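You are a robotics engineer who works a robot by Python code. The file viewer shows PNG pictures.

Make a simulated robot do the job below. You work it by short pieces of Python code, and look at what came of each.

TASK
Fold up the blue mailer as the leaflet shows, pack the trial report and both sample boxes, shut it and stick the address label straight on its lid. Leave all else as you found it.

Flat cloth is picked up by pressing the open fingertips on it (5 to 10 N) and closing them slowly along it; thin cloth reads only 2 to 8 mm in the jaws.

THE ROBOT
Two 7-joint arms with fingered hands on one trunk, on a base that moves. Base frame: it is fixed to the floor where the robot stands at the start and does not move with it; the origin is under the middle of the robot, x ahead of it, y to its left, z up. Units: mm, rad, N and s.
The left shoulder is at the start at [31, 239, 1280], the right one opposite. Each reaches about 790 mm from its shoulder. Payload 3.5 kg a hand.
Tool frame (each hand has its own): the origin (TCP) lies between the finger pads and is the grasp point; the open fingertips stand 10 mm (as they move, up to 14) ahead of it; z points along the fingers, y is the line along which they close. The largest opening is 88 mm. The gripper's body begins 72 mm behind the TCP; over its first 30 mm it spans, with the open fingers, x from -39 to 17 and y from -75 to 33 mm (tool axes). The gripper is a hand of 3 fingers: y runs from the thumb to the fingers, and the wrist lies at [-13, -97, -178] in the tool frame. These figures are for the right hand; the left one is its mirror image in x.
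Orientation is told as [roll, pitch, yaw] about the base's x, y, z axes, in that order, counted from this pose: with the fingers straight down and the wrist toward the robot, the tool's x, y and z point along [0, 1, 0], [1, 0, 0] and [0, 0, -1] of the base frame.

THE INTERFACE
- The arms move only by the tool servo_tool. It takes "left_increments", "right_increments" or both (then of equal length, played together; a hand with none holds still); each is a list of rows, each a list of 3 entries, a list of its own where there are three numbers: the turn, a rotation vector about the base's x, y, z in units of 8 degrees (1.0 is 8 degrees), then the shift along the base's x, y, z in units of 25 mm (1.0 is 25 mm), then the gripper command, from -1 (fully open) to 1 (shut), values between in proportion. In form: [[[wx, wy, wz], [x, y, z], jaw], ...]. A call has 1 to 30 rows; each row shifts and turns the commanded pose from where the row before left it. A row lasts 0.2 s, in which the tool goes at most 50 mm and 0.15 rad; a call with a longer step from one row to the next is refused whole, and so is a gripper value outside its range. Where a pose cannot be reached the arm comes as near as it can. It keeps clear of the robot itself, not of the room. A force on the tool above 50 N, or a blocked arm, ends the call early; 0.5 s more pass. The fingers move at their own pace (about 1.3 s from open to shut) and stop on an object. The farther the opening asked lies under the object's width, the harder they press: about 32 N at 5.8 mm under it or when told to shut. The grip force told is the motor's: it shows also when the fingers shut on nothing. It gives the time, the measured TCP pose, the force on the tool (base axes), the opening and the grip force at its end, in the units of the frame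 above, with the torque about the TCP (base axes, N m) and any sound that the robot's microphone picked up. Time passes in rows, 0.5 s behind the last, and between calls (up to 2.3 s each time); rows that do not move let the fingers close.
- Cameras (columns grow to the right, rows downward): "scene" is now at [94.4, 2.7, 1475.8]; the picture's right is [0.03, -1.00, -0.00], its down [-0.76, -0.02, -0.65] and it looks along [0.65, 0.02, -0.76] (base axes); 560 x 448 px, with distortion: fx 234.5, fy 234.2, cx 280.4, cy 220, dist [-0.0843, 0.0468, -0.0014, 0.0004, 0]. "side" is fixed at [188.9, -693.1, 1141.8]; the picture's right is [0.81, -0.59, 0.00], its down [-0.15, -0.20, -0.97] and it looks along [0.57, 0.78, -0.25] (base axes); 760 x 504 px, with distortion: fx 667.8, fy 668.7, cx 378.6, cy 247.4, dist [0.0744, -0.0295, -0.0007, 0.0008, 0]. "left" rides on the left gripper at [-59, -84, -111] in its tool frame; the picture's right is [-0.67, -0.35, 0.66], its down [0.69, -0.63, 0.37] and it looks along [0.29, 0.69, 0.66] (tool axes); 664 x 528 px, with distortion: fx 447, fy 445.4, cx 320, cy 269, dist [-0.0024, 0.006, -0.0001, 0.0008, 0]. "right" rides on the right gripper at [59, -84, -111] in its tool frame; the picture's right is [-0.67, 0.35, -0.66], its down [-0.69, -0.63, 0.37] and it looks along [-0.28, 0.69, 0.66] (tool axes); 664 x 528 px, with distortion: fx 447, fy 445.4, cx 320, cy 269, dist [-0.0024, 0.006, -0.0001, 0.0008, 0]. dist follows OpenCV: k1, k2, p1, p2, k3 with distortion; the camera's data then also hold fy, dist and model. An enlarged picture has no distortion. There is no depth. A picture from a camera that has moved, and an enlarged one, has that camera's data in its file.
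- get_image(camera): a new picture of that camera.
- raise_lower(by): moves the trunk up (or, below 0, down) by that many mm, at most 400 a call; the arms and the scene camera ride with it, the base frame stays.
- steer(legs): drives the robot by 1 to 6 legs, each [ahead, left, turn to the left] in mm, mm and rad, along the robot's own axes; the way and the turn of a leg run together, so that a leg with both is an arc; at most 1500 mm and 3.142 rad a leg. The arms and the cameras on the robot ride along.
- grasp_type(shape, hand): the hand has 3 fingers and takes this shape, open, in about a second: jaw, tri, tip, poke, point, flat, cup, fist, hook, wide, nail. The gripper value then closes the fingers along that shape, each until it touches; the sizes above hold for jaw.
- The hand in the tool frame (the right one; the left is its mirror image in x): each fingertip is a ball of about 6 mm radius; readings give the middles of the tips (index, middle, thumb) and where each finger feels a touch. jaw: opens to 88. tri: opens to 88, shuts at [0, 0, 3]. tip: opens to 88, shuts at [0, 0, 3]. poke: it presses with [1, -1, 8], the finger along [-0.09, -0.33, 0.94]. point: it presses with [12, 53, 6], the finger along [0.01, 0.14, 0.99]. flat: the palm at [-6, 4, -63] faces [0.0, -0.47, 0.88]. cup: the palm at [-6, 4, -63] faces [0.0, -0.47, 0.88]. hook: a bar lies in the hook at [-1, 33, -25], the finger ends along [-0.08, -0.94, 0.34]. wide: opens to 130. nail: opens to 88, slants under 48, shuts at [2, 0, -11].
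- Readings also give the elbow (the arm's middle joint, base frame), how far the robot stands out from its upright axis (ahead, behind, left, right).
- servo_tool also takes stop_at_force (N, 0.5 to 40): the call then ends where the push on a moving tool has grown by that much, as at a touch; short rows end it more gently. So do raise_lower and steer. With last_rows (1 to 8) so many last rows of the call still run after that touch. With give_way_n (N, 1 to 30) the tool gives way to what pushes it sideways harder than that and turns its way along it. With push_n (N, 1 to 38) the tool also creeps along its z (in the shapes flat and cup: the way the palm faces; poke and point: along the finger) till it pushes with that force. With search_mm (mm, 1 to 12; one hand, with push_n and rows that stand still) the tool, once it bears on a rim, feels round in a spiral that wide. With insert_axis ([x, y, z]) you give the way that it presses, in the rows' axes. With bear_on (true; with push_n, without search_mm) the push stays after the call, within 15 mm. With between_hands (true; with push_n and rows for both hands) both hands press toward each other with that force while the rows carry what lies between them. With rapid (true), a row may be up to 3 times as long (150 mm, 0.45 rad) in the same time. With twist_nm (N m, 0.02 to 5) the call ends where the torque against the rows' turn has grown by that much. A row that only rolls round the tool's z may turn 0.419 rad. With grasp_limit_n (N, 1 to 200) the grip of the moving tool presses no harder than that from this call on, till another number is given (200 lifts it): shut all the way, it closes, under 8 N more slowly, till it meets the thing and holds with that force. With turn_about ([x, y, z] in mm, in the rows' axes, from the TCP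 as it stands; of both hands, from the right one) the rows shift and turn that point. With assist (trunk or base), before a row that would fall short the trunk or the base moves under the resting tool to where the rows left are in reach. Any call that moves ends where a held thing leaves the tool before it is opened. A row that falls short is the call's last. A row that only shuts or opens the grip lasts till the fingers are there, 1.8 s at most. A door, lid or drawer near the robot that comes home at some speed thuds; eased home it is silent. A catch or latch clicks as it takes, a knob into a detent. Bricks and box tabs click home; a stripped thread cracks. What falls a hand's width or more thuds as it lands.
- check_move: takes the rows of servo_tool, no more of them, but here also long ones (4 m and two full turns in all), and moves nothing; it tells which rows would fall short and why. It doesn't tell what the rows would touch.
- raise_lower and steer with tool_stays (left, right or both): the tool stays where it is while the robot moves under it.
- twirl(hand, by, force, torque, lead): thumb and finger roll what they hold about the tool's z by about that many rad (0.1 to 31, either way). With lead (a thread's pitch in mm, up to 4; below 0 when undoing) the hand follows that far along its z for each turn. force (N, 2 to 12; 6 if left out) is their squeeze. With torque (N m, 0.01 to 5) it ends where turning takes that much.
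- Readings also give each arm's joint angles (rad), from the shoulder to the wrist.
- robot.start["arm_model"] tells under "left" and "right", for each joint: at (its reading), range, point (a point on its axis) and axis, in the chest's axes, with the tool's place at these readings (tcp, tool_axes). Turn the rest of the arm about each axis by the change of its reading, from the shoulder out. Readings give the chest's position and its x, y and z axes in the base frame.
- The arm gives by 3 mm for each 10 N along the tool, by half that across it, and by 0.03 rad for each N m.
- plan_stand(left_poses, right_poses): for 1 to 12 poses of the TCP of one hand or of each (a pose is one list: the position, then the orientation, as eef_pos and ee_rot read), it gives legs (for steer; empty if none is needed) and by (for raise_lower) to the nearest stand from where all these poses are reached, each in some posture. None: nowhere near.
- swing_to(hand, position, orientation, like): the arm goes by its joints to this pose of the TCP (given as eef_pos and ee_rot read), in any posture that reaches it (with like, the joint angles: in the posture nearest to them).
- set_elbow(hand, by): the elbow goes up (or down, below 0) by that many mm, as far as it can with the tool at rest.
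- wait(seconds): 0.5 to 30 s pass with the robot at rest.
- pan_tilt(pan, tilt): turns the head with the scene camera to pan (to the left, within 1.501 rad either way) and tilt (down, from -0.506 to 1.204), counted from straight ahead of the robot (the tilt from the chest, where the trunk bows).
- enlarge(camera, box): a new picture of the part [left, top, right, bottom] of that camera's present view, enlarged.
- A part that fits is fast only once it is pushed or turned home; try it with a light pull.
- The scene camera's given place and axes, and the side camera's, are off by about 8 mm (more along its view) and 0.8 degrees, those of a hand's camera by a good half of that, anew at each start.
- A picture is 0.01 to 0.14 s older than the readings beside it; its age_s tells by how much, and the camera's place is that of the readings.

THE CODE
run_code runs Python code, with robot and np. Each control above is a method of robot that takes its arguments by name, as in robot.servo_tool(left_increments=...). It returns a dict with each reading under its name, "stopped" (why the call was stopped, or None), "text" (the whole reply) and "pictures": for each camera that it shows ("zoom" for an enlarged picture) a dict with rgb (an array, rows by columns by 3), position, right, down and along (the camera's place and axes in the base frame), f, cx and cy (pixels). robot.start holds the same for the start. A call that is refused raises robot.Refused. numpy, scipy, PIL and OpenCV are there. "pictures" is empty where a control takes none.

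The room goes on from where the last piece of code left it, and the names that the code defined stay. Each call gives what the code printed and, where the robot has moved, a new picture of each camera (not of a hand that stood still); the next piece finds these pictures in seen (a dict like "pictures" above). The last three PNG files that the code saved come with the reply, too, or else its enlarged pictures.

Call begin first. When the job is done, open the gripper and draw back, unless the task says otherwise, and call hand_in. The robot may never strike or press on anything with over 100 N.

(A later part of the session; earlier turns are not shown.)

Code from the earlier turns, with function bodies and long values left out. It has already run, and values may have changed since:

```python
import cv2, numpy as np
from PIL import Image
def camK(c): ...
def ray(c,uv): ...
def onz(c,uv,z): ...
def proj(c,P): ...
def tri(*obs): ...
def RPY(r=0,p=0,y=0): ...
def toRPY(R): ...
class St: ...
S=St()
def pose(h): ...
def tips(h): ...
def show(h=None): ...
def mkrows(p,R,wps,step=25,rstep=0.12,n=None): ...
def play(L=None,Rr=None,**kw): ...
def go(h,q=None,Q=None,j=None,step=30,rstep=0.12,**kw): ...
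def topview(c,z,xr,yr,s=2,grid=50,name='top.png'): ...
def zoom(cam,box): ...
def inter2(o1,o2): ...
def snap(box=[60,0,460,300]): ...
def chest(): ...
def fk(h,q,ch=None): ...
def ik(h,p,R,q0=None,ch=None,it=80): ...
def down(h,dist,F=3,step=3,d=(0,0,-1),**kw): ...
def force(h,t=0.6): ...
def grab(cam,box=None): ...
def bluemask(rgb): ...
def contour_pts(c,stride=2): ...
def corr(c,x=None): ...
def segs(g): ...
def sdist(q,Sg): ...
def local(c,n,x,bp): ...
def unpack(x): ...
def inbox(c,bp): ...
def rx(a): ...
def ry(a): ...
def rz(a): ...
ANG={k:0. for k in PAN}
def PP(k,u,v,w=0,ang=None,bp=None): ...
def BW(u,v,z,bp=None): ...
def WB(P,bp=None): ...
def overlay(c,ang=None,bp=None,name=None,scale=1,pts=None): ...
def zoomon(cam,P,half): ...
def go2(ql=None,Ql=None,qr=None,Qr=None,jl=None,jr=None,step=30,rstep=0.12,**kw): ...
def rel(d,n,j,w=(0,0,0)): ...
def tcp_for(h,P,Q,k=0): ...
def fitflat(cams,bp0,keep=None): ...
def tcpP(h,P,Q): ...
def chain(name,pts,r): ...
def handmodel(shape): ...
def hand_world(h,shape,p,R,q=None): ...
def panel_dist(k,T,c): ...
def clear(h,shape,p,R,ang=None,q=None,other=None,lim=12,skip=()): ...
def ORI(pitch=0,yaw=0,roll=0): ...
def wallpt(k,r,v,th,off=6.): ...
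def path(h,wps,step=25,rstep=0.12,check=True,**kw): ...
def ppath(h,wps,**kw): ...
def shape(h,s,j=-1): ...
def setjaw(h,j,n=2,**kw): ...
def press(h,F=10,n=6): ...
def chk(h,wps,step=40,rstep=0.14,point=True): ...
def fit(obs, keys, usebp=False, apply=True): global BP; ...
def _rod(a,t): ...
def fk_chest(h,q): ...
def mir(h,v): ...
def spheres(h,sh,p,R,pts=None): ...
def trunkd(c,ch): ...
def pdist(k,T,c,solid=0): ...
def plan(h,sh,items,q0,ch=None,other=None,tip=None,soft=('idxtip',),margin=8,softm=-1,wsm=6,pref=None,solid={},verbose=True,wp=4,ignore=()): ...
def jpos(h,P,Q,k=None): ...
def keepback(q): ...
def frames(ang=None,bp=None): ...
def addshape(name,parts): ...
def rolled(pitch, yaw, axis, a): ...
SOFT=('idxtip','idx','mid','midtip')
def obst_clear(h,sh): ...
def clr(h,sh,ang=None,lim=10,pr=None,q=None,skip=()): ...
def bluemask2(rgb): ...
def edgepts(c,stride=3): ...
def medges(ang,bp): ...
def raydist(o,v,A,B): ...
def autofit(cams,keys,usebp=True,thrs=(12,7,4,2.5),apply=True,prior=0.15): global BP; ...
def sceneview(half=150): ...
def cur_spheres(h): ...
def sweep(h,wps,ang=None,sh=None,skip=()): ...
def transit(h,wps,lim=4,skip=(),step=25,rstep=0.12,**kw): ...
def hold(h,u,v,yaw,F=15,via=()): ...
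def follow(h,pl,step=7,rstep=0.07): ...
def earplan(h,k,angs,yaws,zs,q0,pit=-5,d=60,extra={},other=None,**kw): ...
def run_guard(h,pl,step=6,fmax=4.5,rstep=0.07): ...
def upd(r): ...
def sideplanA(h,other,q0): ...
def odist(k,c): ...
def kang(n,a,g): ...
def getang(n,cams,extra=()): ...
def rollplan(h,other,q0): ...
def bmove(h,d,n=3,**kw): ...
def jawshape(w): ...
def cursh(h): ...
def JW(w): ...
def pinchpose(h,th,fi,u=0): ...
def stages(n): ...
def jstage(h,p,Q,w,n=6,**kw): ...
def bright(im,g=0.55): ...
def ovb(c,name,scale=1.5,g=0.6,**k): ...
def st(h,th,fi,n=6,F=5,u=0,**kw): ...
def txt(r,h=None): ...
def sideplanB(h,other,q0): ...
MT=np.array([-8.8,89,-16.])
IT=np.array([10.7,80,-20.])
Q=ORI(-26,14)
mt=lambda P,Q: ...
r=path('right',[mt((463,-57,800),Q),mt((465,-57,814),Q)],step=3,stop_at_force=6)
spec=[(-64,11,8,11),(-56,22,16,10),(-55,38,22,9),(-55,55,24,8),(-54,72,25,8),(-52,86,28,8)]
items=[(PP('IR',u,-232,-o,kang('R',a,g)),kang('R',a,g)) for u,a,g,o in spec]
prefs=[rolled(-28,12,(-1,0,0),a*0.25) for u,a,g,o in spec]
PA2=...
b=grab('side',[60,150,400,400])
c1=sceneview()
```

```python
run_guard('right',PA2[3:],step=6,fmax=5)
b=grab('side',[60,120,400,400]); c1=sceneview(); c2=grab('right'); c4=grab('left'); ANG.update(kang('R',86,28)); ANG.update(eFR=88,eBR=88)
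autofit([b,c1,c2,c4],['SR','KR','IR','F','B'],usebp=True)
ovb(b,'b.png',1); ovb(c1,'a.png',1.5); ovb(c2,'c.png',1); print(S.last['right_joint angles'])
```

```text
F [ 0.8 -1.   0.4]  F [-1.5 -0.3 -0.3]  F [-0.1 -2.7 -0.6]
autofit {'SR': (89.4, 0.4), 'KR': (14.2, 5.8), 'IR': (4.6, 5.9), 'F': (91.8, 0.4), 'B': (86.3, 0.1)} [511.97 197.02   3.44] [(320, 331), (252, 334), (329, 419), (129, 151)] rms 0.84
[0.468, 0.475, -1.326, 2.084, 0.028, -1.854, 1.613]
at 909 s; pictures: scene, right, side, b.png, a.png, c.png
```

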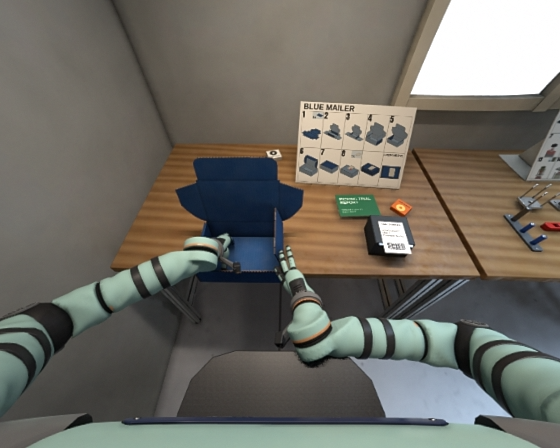

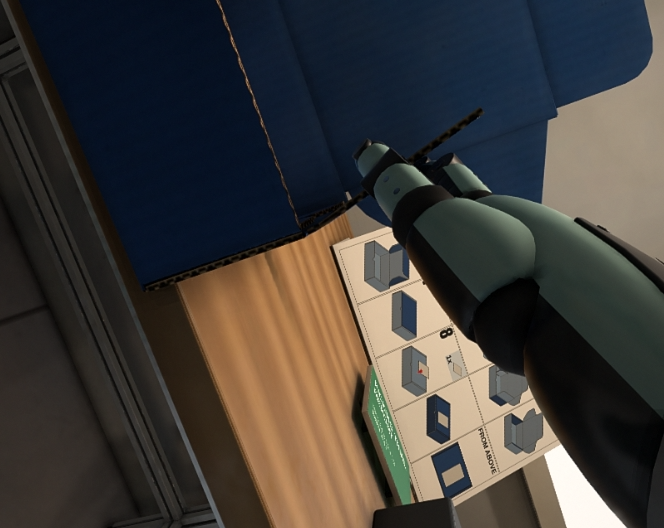

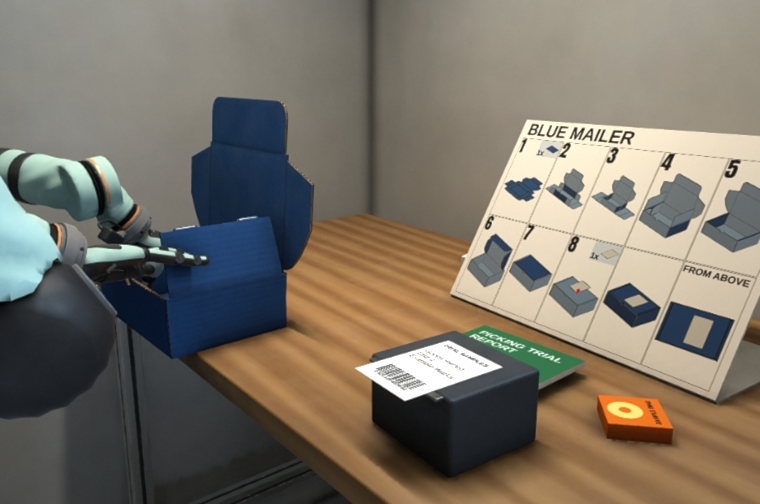

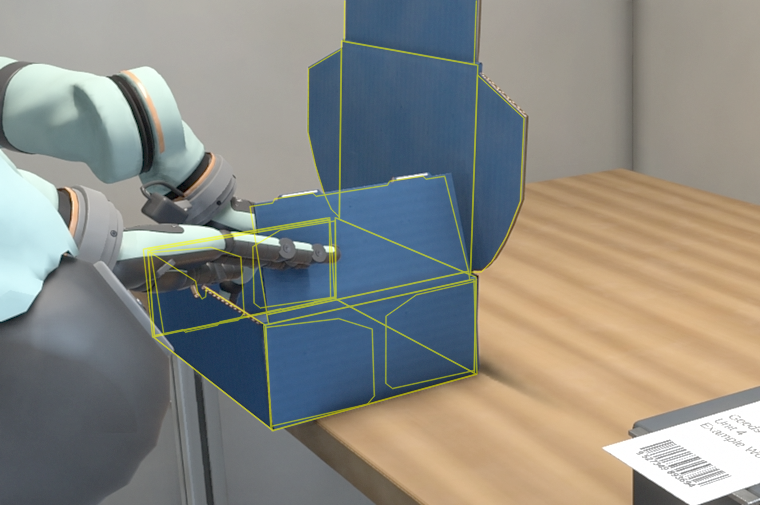

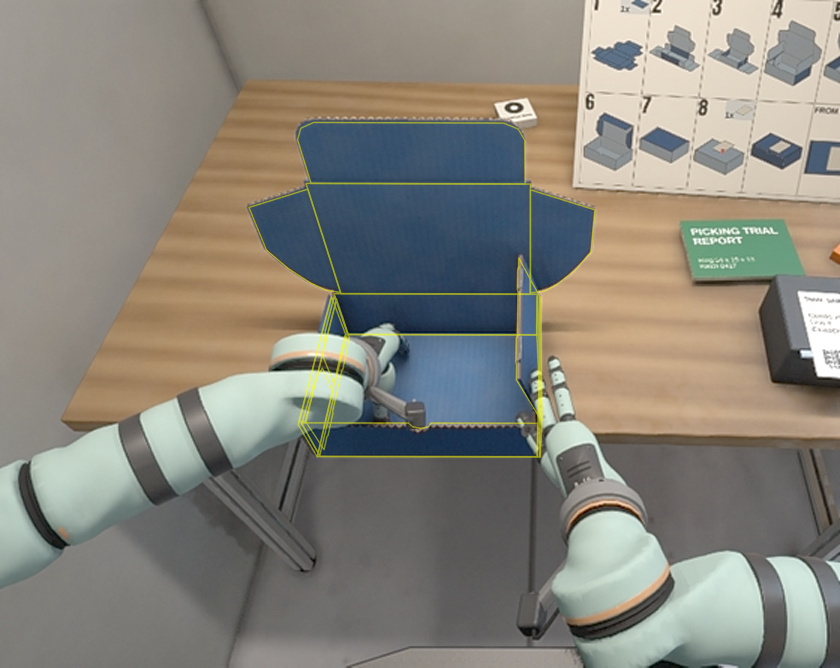

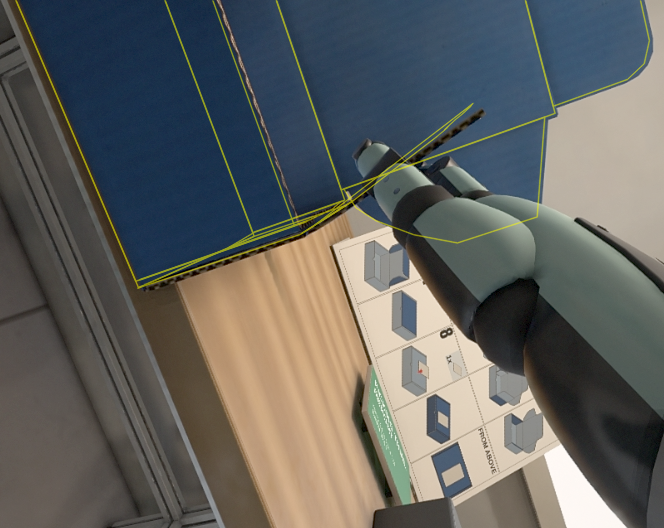

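```python
BP=np.array([512.2,198.4,3.5]); ANG['F']=89
spec=[(45,-38,48,19,-24,18,-16),(70,-34,46,14,-24,22,-6),(88,-26,42,9,-18,36,0),(103,-15,42,8,-6,56,0),(118,-4,43,8,8,76,0),(134,0,46,8,22,86,0),(150,0,52,8,36,90,0),(165,0,57,8,46,90,0)]
items=[(PP('IR',u,-(201.5+d),-o,kang('R',89,g)),kang('R',89,g)) for g,u,d,o,*_ in spec]
prefs=[rolled(p,y,(1,0,0),ro) for *_,p,y,ro in spec]
PR=plan('right','flat',items,np.array(S.last['right_joint angles']),solid={'IR':1},other=cur_spheres('left'),pref=prefs,soft=('idxtip','midtip'),softm=-1,wp=12,wsm=2,margin=4,ignore=('eFR','eBR'))[0]
print([np.round(WB(i[0])).tolist() for i in items]); print(np.round(WB(tips('right')),1))
print(chk('right',[(p,R) for p,R,_ in PR],point=False))
```

```text
0 [-15. -17.  25.] err 0.0 [ 0.5  0.4 -1.3  2.1  0.2 -1.8  1.6] {'idx/IR': 4, 'idxtip/IR': -2}
1 [ -6. -21.  24.] err 0.0 [ 0.5  0.5 -1.3  2.   0.  -1.5  1.7] {'idxtip/IR': 0}
2 [ -0. -18.  36.] err 0.0 [ 0.6  0.6 -1.3  2.   0.1 -1.1  1.5] {}
3 [-0. -6. 55.] err 0.0 [ 0.9  0.7 -1.4  1.9  0.7 -0.8  0.9] {}
4 [-3.  7. 72.] err 0.1 [ 1.1  0.7 -1.5  1.7  1.3 -0.8  0.3] {}
5 [-0. 22. 85.] err 0.0 [ 1.3  0.6 -1.5  1.4  1.8 -1.1 -0.1] {}
6 [-0. 36. 90.] err 0.0 [ 1.4  0.4 -1.6  1.3  1.9 -1.4 -0. ] {'mid/IR': 5, 'thumbtip/IR': 5}
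7 [ 1. 48. 89.] err 0.0 [ 1.4  0.3 -1.6  1.1  1.9 -1.6  0.1] {'idx/IR': 5, 'mid/IR': 4, 'thumbtip/IR': 4}
[[-38.0, -99.0, 130.0], [-34.0, -79.0, 111.0], [-26.0, -75.0, 92.0], [-15.0, -73.0, 79.0], [-4.0, -74.0, 67.0], [0.0, -76.0, 53.0], [-0.0, -81.0, 37.0], [-0.0, -91.0, 24.0]]
[[ -50.3 -122.5  114.7]
 [ -37.8 -137.1  119.1]
 [ -93.3 -106.8  112.6]]
every row is in reach
at 911 s; pictures: scene, right, side
```

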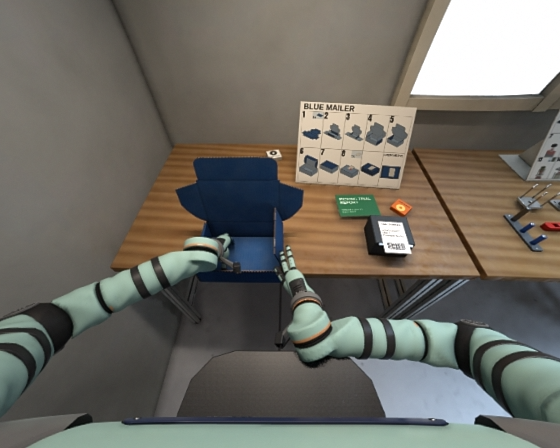

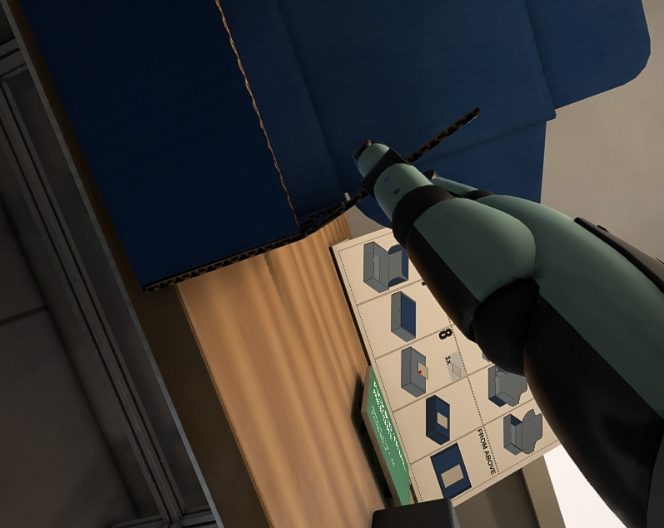

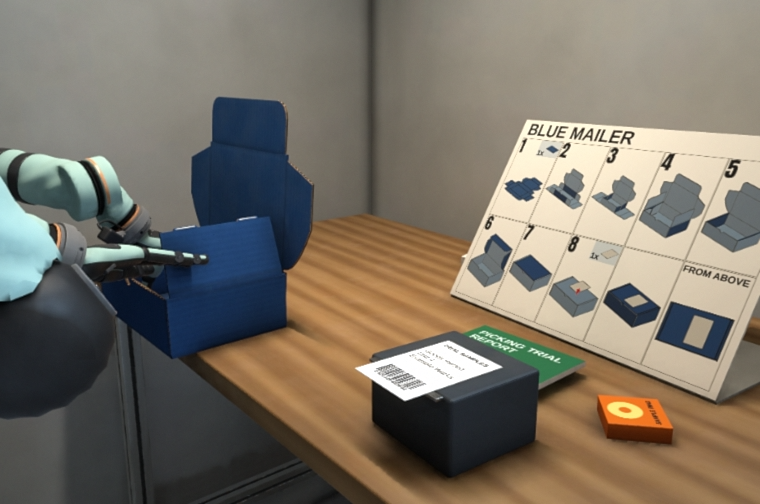

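```python
run_guard('right',PR[:3],step=6,fmax=6)
b=grab('side',[60,150,400,400]); c1=zoomon('scene',BW(-10,-70,70),60); c4=grab('left'); ANG.update(kang('R',89,88))
ovb(b,'b.png',1); ovb(c1,'a.png',1.5); ovb(c4,'c.png',1); print(np.round(WB(tips('right')),1), S.last.get('right_touch'))
```

```text
F [ 0.2 -2.3  1.4]  F [ 0.3 -0.3  1.7]  F [-0.8  1.   2.8]
[[-46.5 -65.9  93.5]
 [-26.4 -75.9  91.8]
 [-90.  -68.  101.7]] [[11.3, 79.2, -14.6], [-7.6, 87.9, -10.6], None]
at 919 s; pictures: scene, right, side, b.png, a.png, c.png
```

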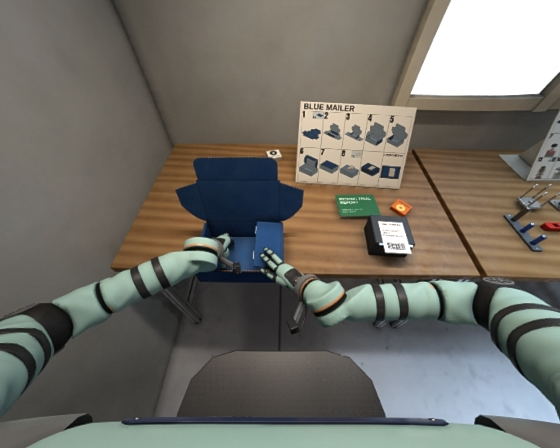

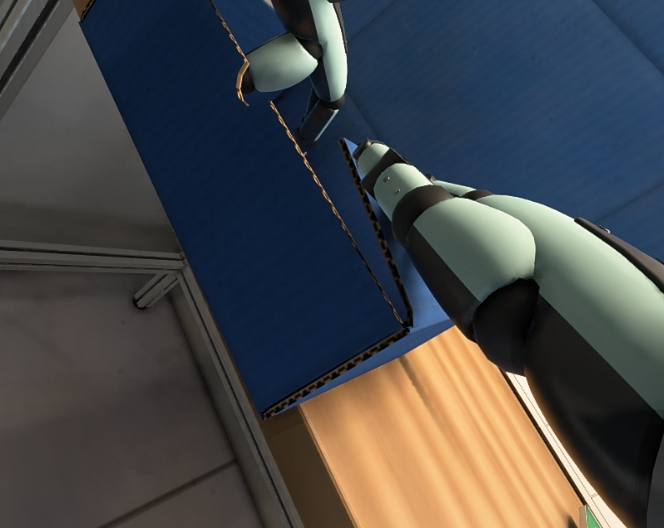

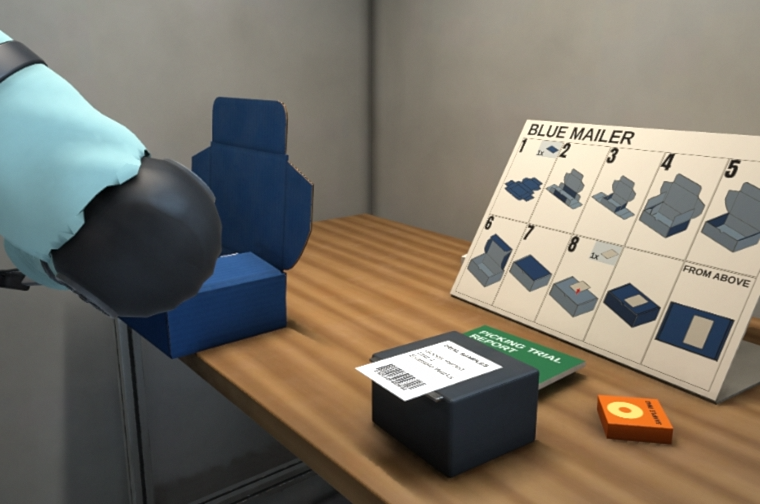

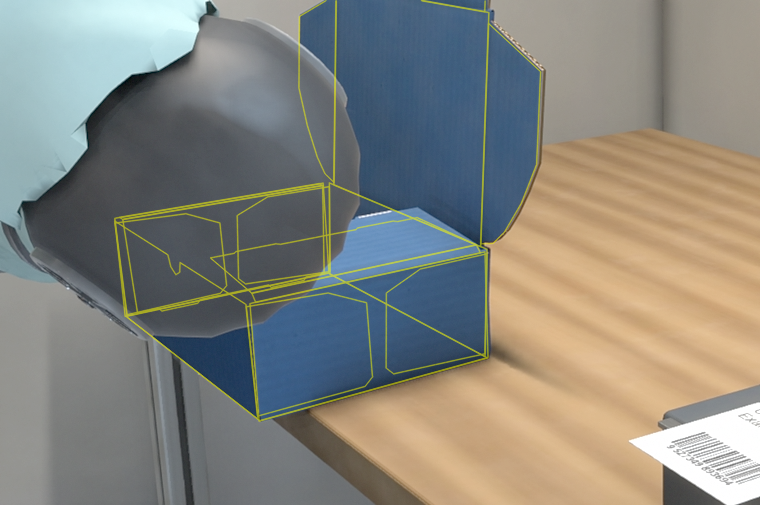

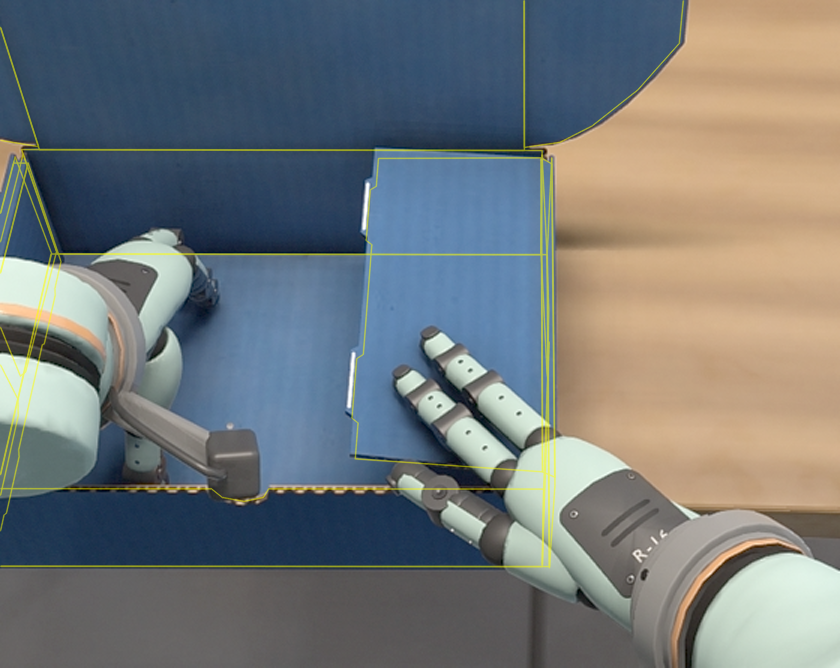

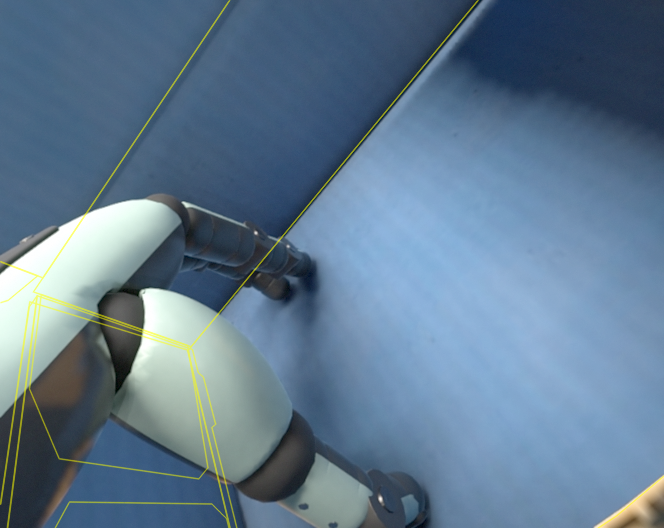

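```python
def run_g(h,pl,step=6,F=5,rstep=0.07):
    for w in pl:
        r=path(h,[w[:2]],step=step,rstep=rstep,stop_at_force=F); f=np.array(r[h+'_force']); print('  F',f,end='')
        if r.get('stopped') or np.linalg.norm(f)>F+3: print(' GUARD'); return False
    print(); return True
run_g('right',PR[3:6])
c1=zoomon('scene',BW(-10,-70,70),60); c2=grab('right'); ANG.update(kang('R',89,134))
ovb(c1,'a.png',1.5); ovb(c2,'c.png',1); print(np.round(WB(tips('right')),1), S.last.get('right_touch'))
```

```text
F [-1.   0.3  2.1]  F [-0.5  0.4  1.7]  F [-1.   0.4  2.2]
[[ -19.7  -80.8   61. ]
 [   0.   -73.7   55.5]
 [ -45.5 -101.4   90.4]] [None, [-8.5, 88.9, -12.8], None]
at 927 s; pictures: scene, right, side, a.png, c.png
```

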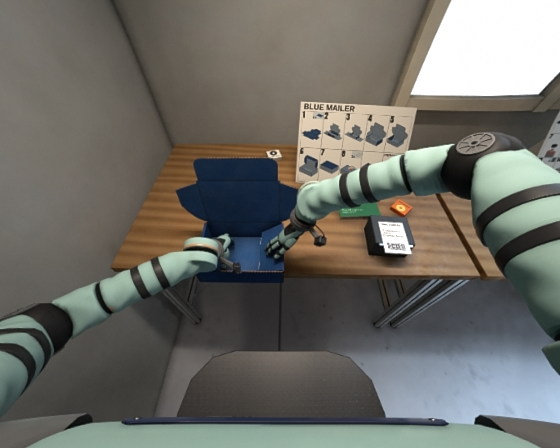

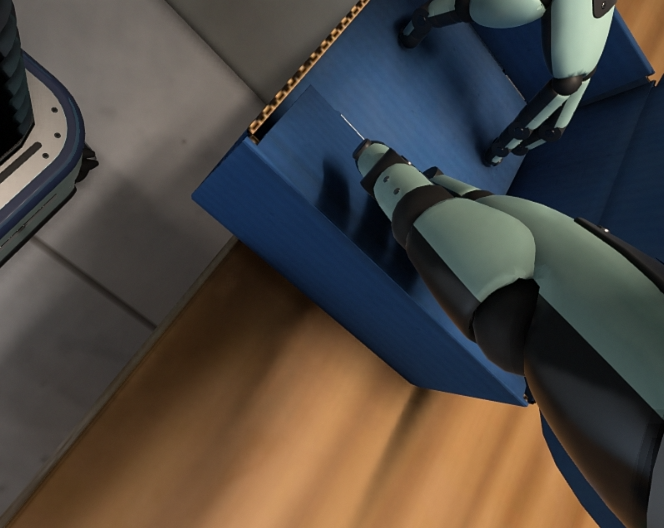

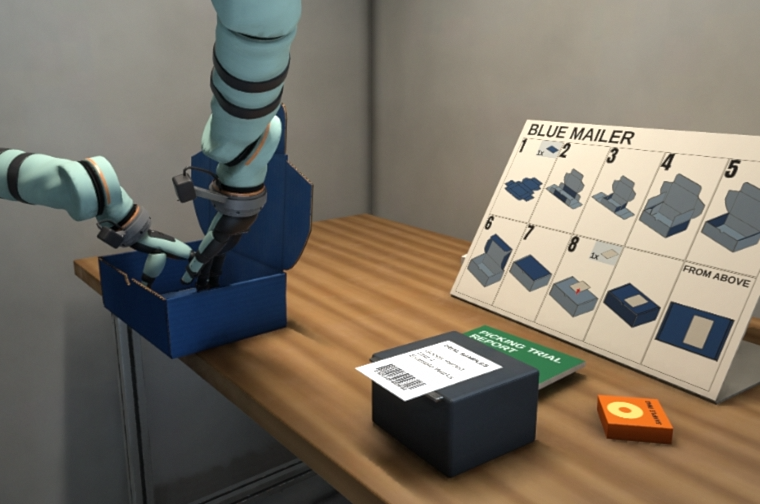

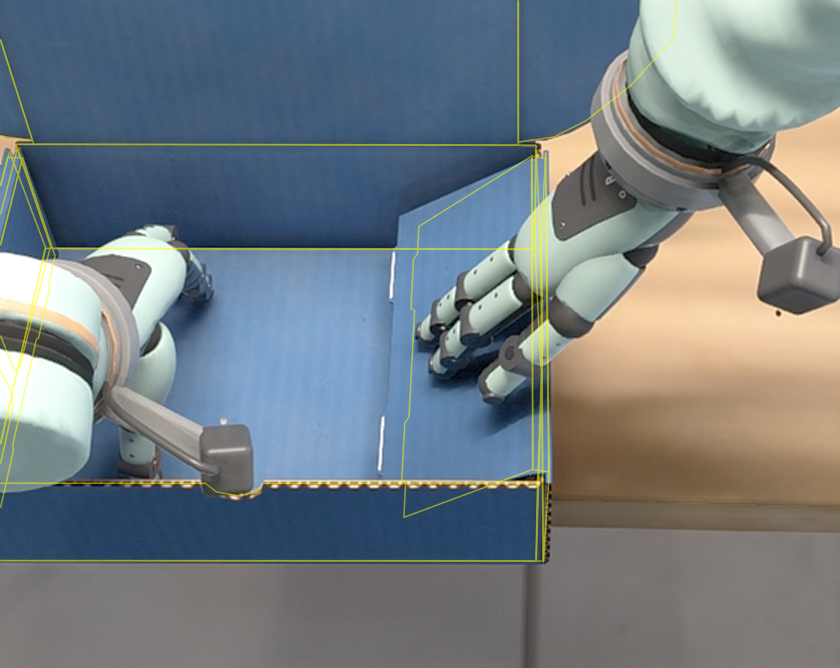

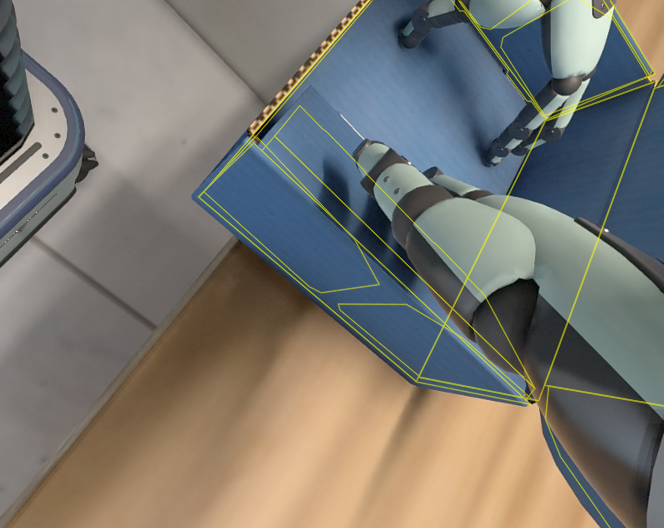

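```python
ok=run_g('right',PR[6:],step=5,F=5)
c1=zoomon('scene',BW(-10,-70,70),60); c2=grab('right'); ANG.update(kang('R',89,155))
ovb(c1,'a.png',1.5); ovb(c2,'c.png',1); print(np.round(WB(tips('right')),1), S.last.get('right_touch'))
```

```text
F [-0.3  2.   1.5]  F [0.  1.8 1.5]
[[ -19.8  -91.8   34.2]
 [   0.1  -89.1   25.4]
 [ -43.3 -101.4   70.9]] [[10.1, 80.1, -16.9], [-9.3, 88.0, -15.2], None]
at 933 s; pictures: scene, right, side, a.png, c.png
```

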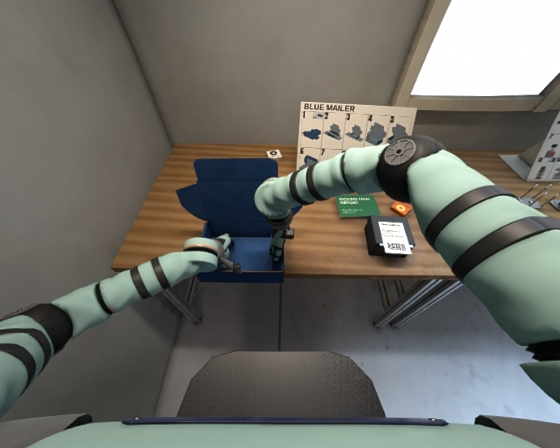

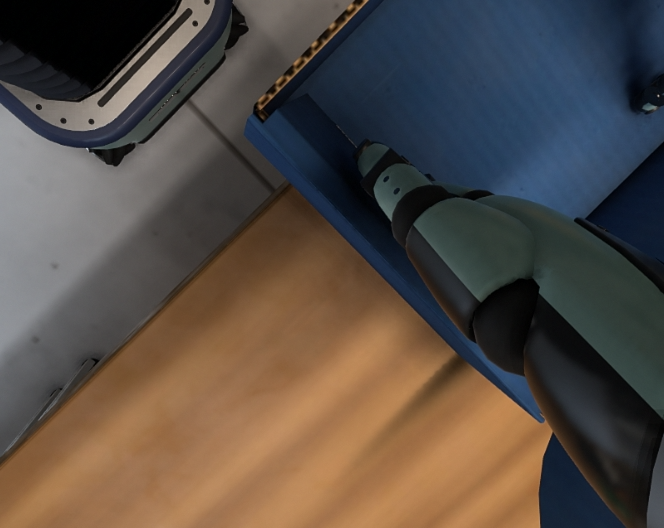

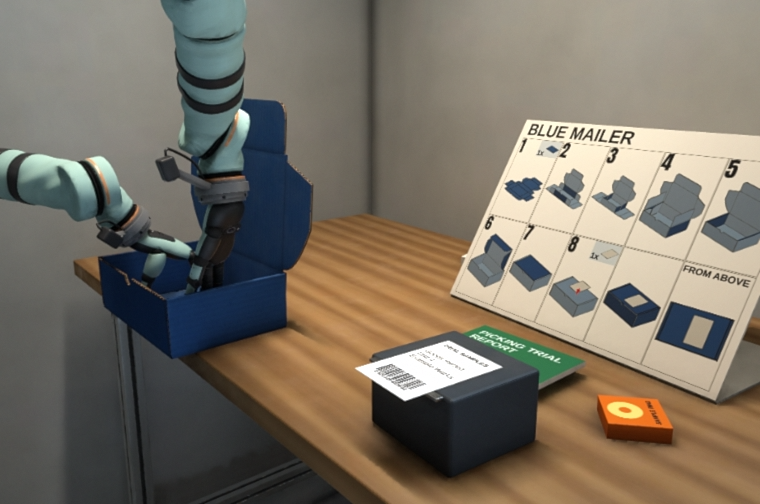

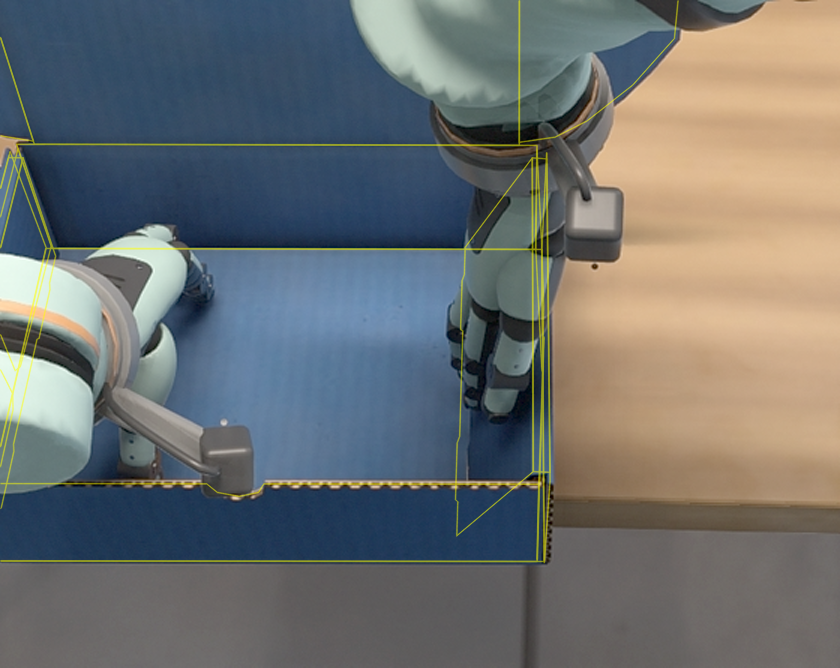

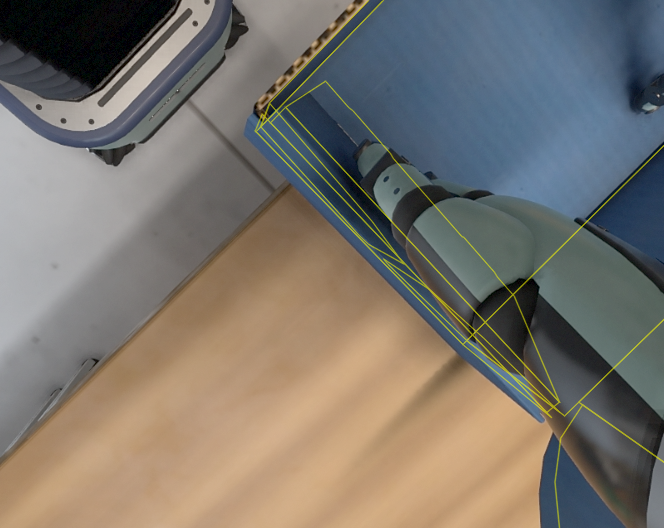

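```python
wp=[]
for v,z,pit in [(-97,19,54),(-104,16,59)]:
    Q=ORI(pit,90); wp.append((BW(0,v,z)-Q@MT,Q))
print(sweep('right',wp,ang=kang('R',89,178)))
ok=run_g('right',wp,step=3,F=6,rstep=0.03)
c1=zoomon('scene',BW(-10,-70,70),60); c2=grab('right'); ANG.update(kang('R',89,175))
ovb(c1,'a.png',1.5); ovb(c2,'c.png',1); print(np.round(WB(tips('right')),1), S.last.get('right_touch'))
```

```text
{'floor': (7, 'midtip', 1, 1.0), 'F': (31, 'thumbtip', 1, 1.0), 'B': (72, 'palm', 1, 1.0), 'lid': (51, 'forearm', 1, 1.0), 'T': (49, 'forearm', 1, 1.0), 'eFR': (5, 'thumbtip', 1, 1.0), 'eBR': (9, 'midtip', 1, 1.0), 'SR': (8, 'thumbtip', 1, 1.0), 'KR': (3, 'thumbtip', 1, 1.0), 'IR': (-1, 'idxtip', 1, 1.0), 'DR': (52, 'flange', 0, 0.5), 'table': (10, 'midtip', 1, 1.0), 'other': (84, 'thenar', 1, 1.0)}
  F [-1.4  3.5  3.8]STOPPED stopped in row 4 (right hand): the force on the tool changed by as much as was asked; the commanded pose now lies on the row's line, as far along as the tool got
  F [0.1 6.3 0.1] GUARD
[[-17.7 -96.8  29.1]
 [  0.9 -95.4  19.2]
 [-41.6 -98.   67.2]] [[10.1, 79.2, -14.4], [-9.7, 87.9, -11.6], None]
at 938 s; pictures: scene, right, side, a.png, c.png
```

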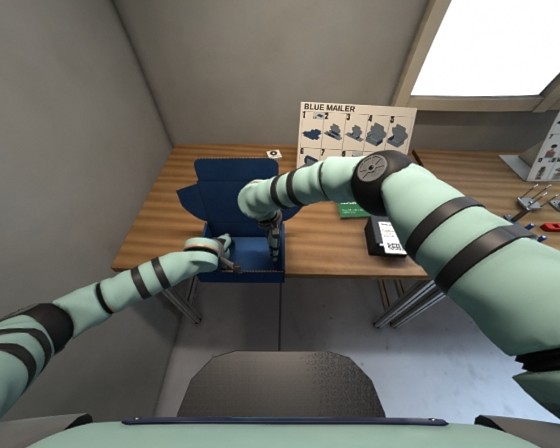

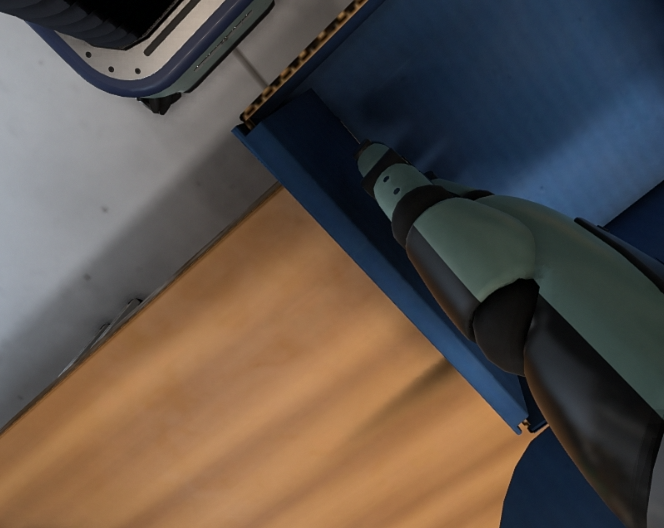

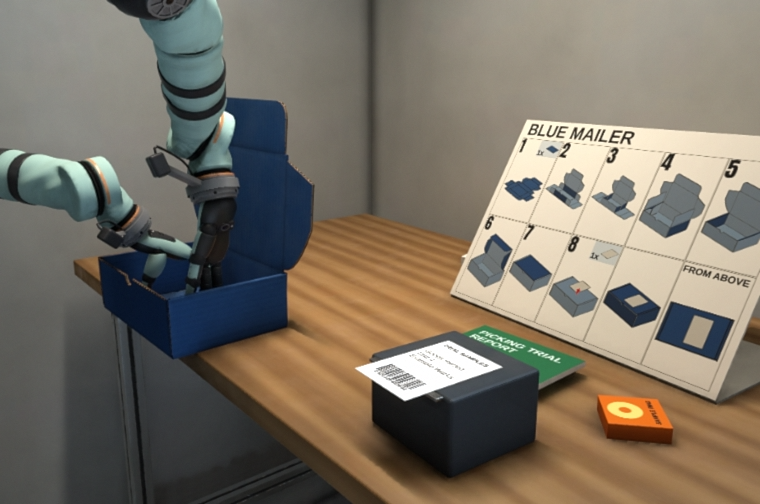

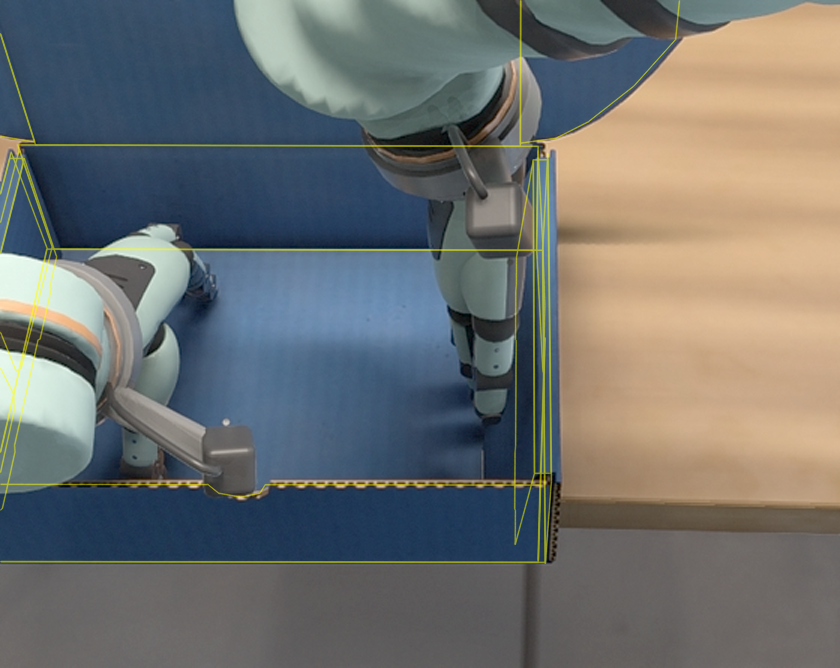

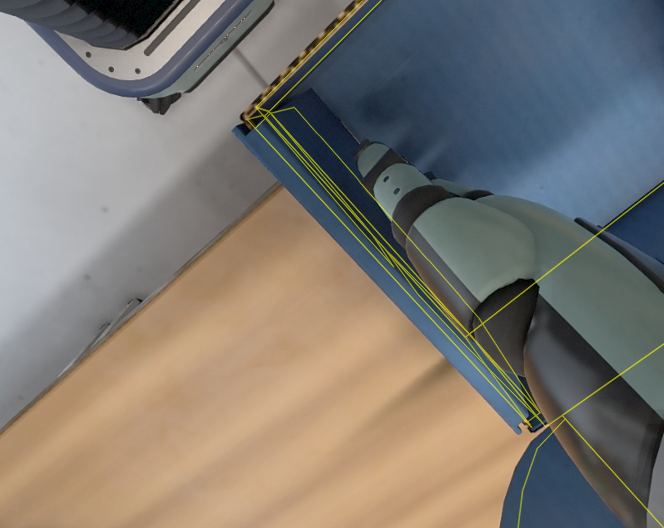

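```python
wp=[]
for v,z,pit in [(-88,27,48),(-78,45,38),(-68,70,25),(-62,100,12),(-62,135,0)]:
    Q=ORI(pit,90); wp.append((BW(0,v,z)-Q@MT,Q))
path('right',wp,step=10)
p,R=pose('right'); print(np.round(WB(p)))
Q=ORI(-8,90); transit('right',[(BW(-3,-122,135),Q)],lim=0); shape('right','jaw'); setjaw('right',JW(70),1)
ANG.update(SR=78,KR=55,IR=55)
b=grab('side',[60,150,400,400]); c1=zoomon('scene',BW(-10,-70,70),70); c4=grab('left'); c2=grab('right')
autofit([b,c1,c2,c4],['SR','KR','IR','F','B'],usebp=True)
ovb(b,'b.png',1); ovb(c1,'a.png',1.5); ovb(c2,'c.png',1); print(np.round(WB(tips('right')),1))
```

```text
[  -9. -155.  118.]
min clearance [('DR', (64, 'flange', 0, 1.0)), ('lid', (73, 'palm', 0, 1.0))]
autofit {'SR': (80.1, 0.4), 'KR': (55.2, 5.2), 'IR': (61.6, 5.2), 'F': (88.4, 0.2), 'B': (86.9, 0.1)} [512.95 197.3    3.19] [(425, 467), (363, 405), (392, 477), (248, 398)] rms 0.76
[[ -10.2  -77.8  136.9]
 [   3.6  -77.1  138.4]
 [  -4.6 -161.2  126.6]]
at 947 s; pictures: scene, right, side, b.png, a.png, c.png
```

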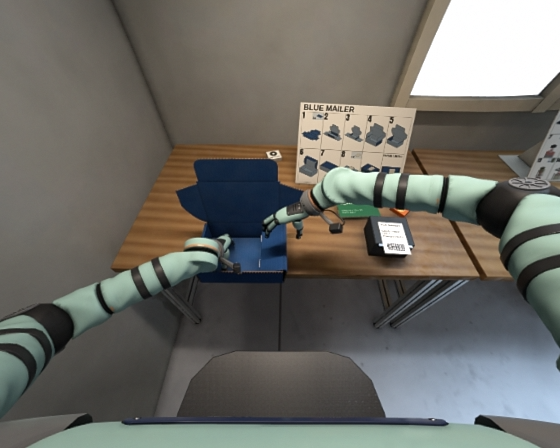

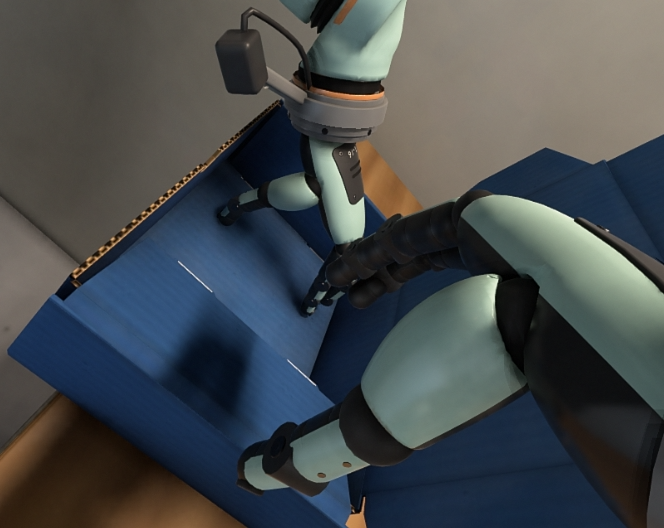

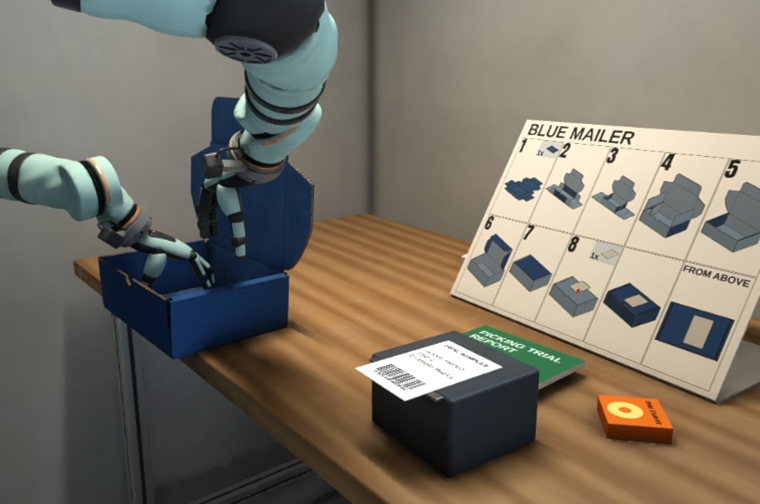

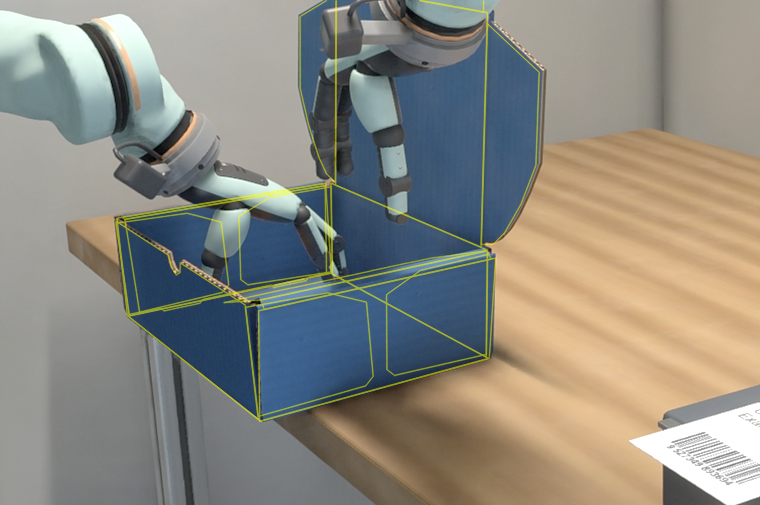

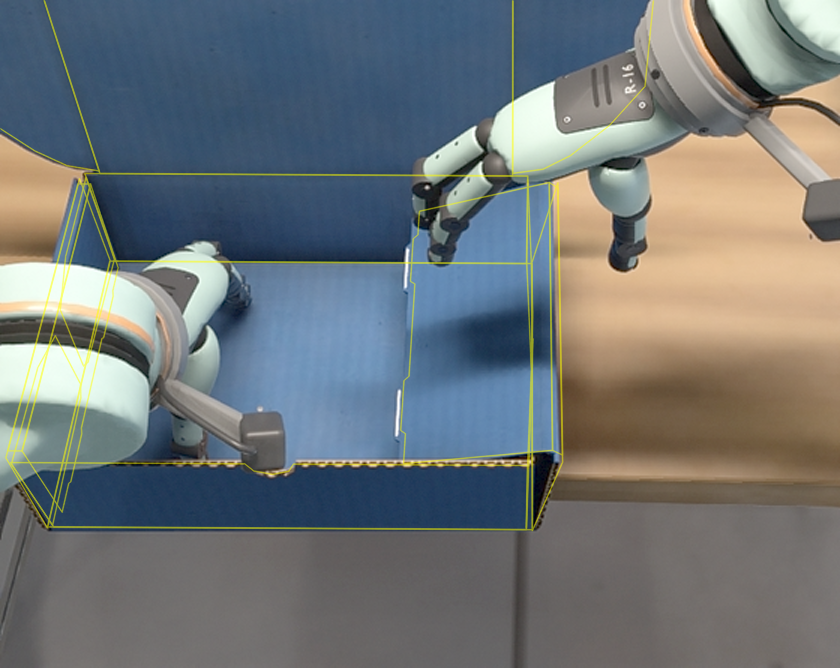

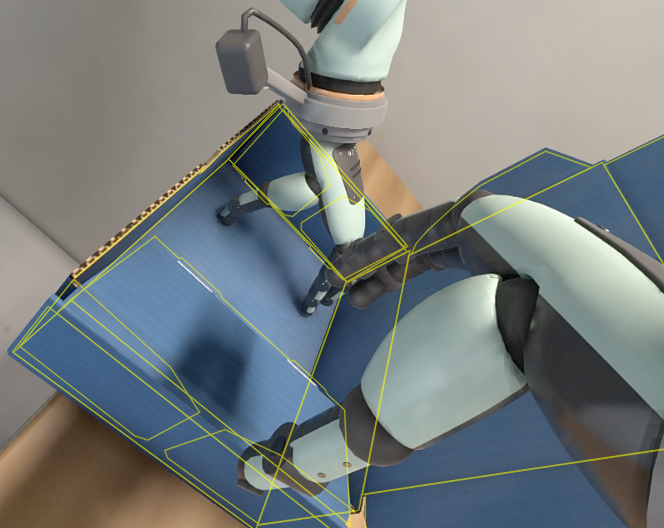

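```python
BP=np.array([512.8,197.6,3.25])
try:
    st('right',(150,95),(78,112),5,u=-3,grasp_limit_n=12)
    st('right',(146,66),(76,92),6,u=-3)
    st('right',(128.5,66),(66,80),7,u=-3)
    st('right',(128,64),(80,66),7,u=-3)
    st('right',(128,61),(88.3,57),5,u=-3)
    st('right',(128,54),(95,48),6,u=-3)
    st('right',(128,42),(98,36),6,u=-3)
except RuntimeError as e: print(e)
b=grab('side',[100,200,330,380]); c2=grab('right'); c1=zoomon('scene',BW(-10,-100,60),45)
ANG.update(SR=90,KR=75,IR=90)
ovb(b,'b.png',1); ovb(c2,'a.png',1); ovb(c1,'c.png',1.3)
```

```text
w 64.0 ff 0.0 F [-0.5, -0.1, 0.1] [[-79.0, 110.0], [-79.0, 111.0], [-151.0, 94.0]] []
w 64.0 ff 0.1 F [0.5, -0.9, 0.0] [[-77.0, 91.0], [-77.0, 93.0], [-147.0, 67.0]] []
w 52.9 ff 0.0 F [1.1, -1.9, -0.6] [[-65.0, 77.0], [-66.0, 79.0], [-131.0, 65.0]] [False, False, True]
STOPPED stopped in row 4 (right hand): the force on the tool changed by as much as was asked; the commanded pose now lies on the row's line, as far along as the tool got
w 44.1 ff 0.1 F [-0.6, -0.3, 0.9] [[-72.0, 71.0], [-71.0, 70.0], [-128.0, 63.0]] [False, False, True]
stopped in row 4 (right hand): the force on the tool changed by as much as was asked; the commanded pose now lies on the row's line, as far along as the tool got
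at 957 s; pictures: scene, right, side, b.png, a.png, c.png
```

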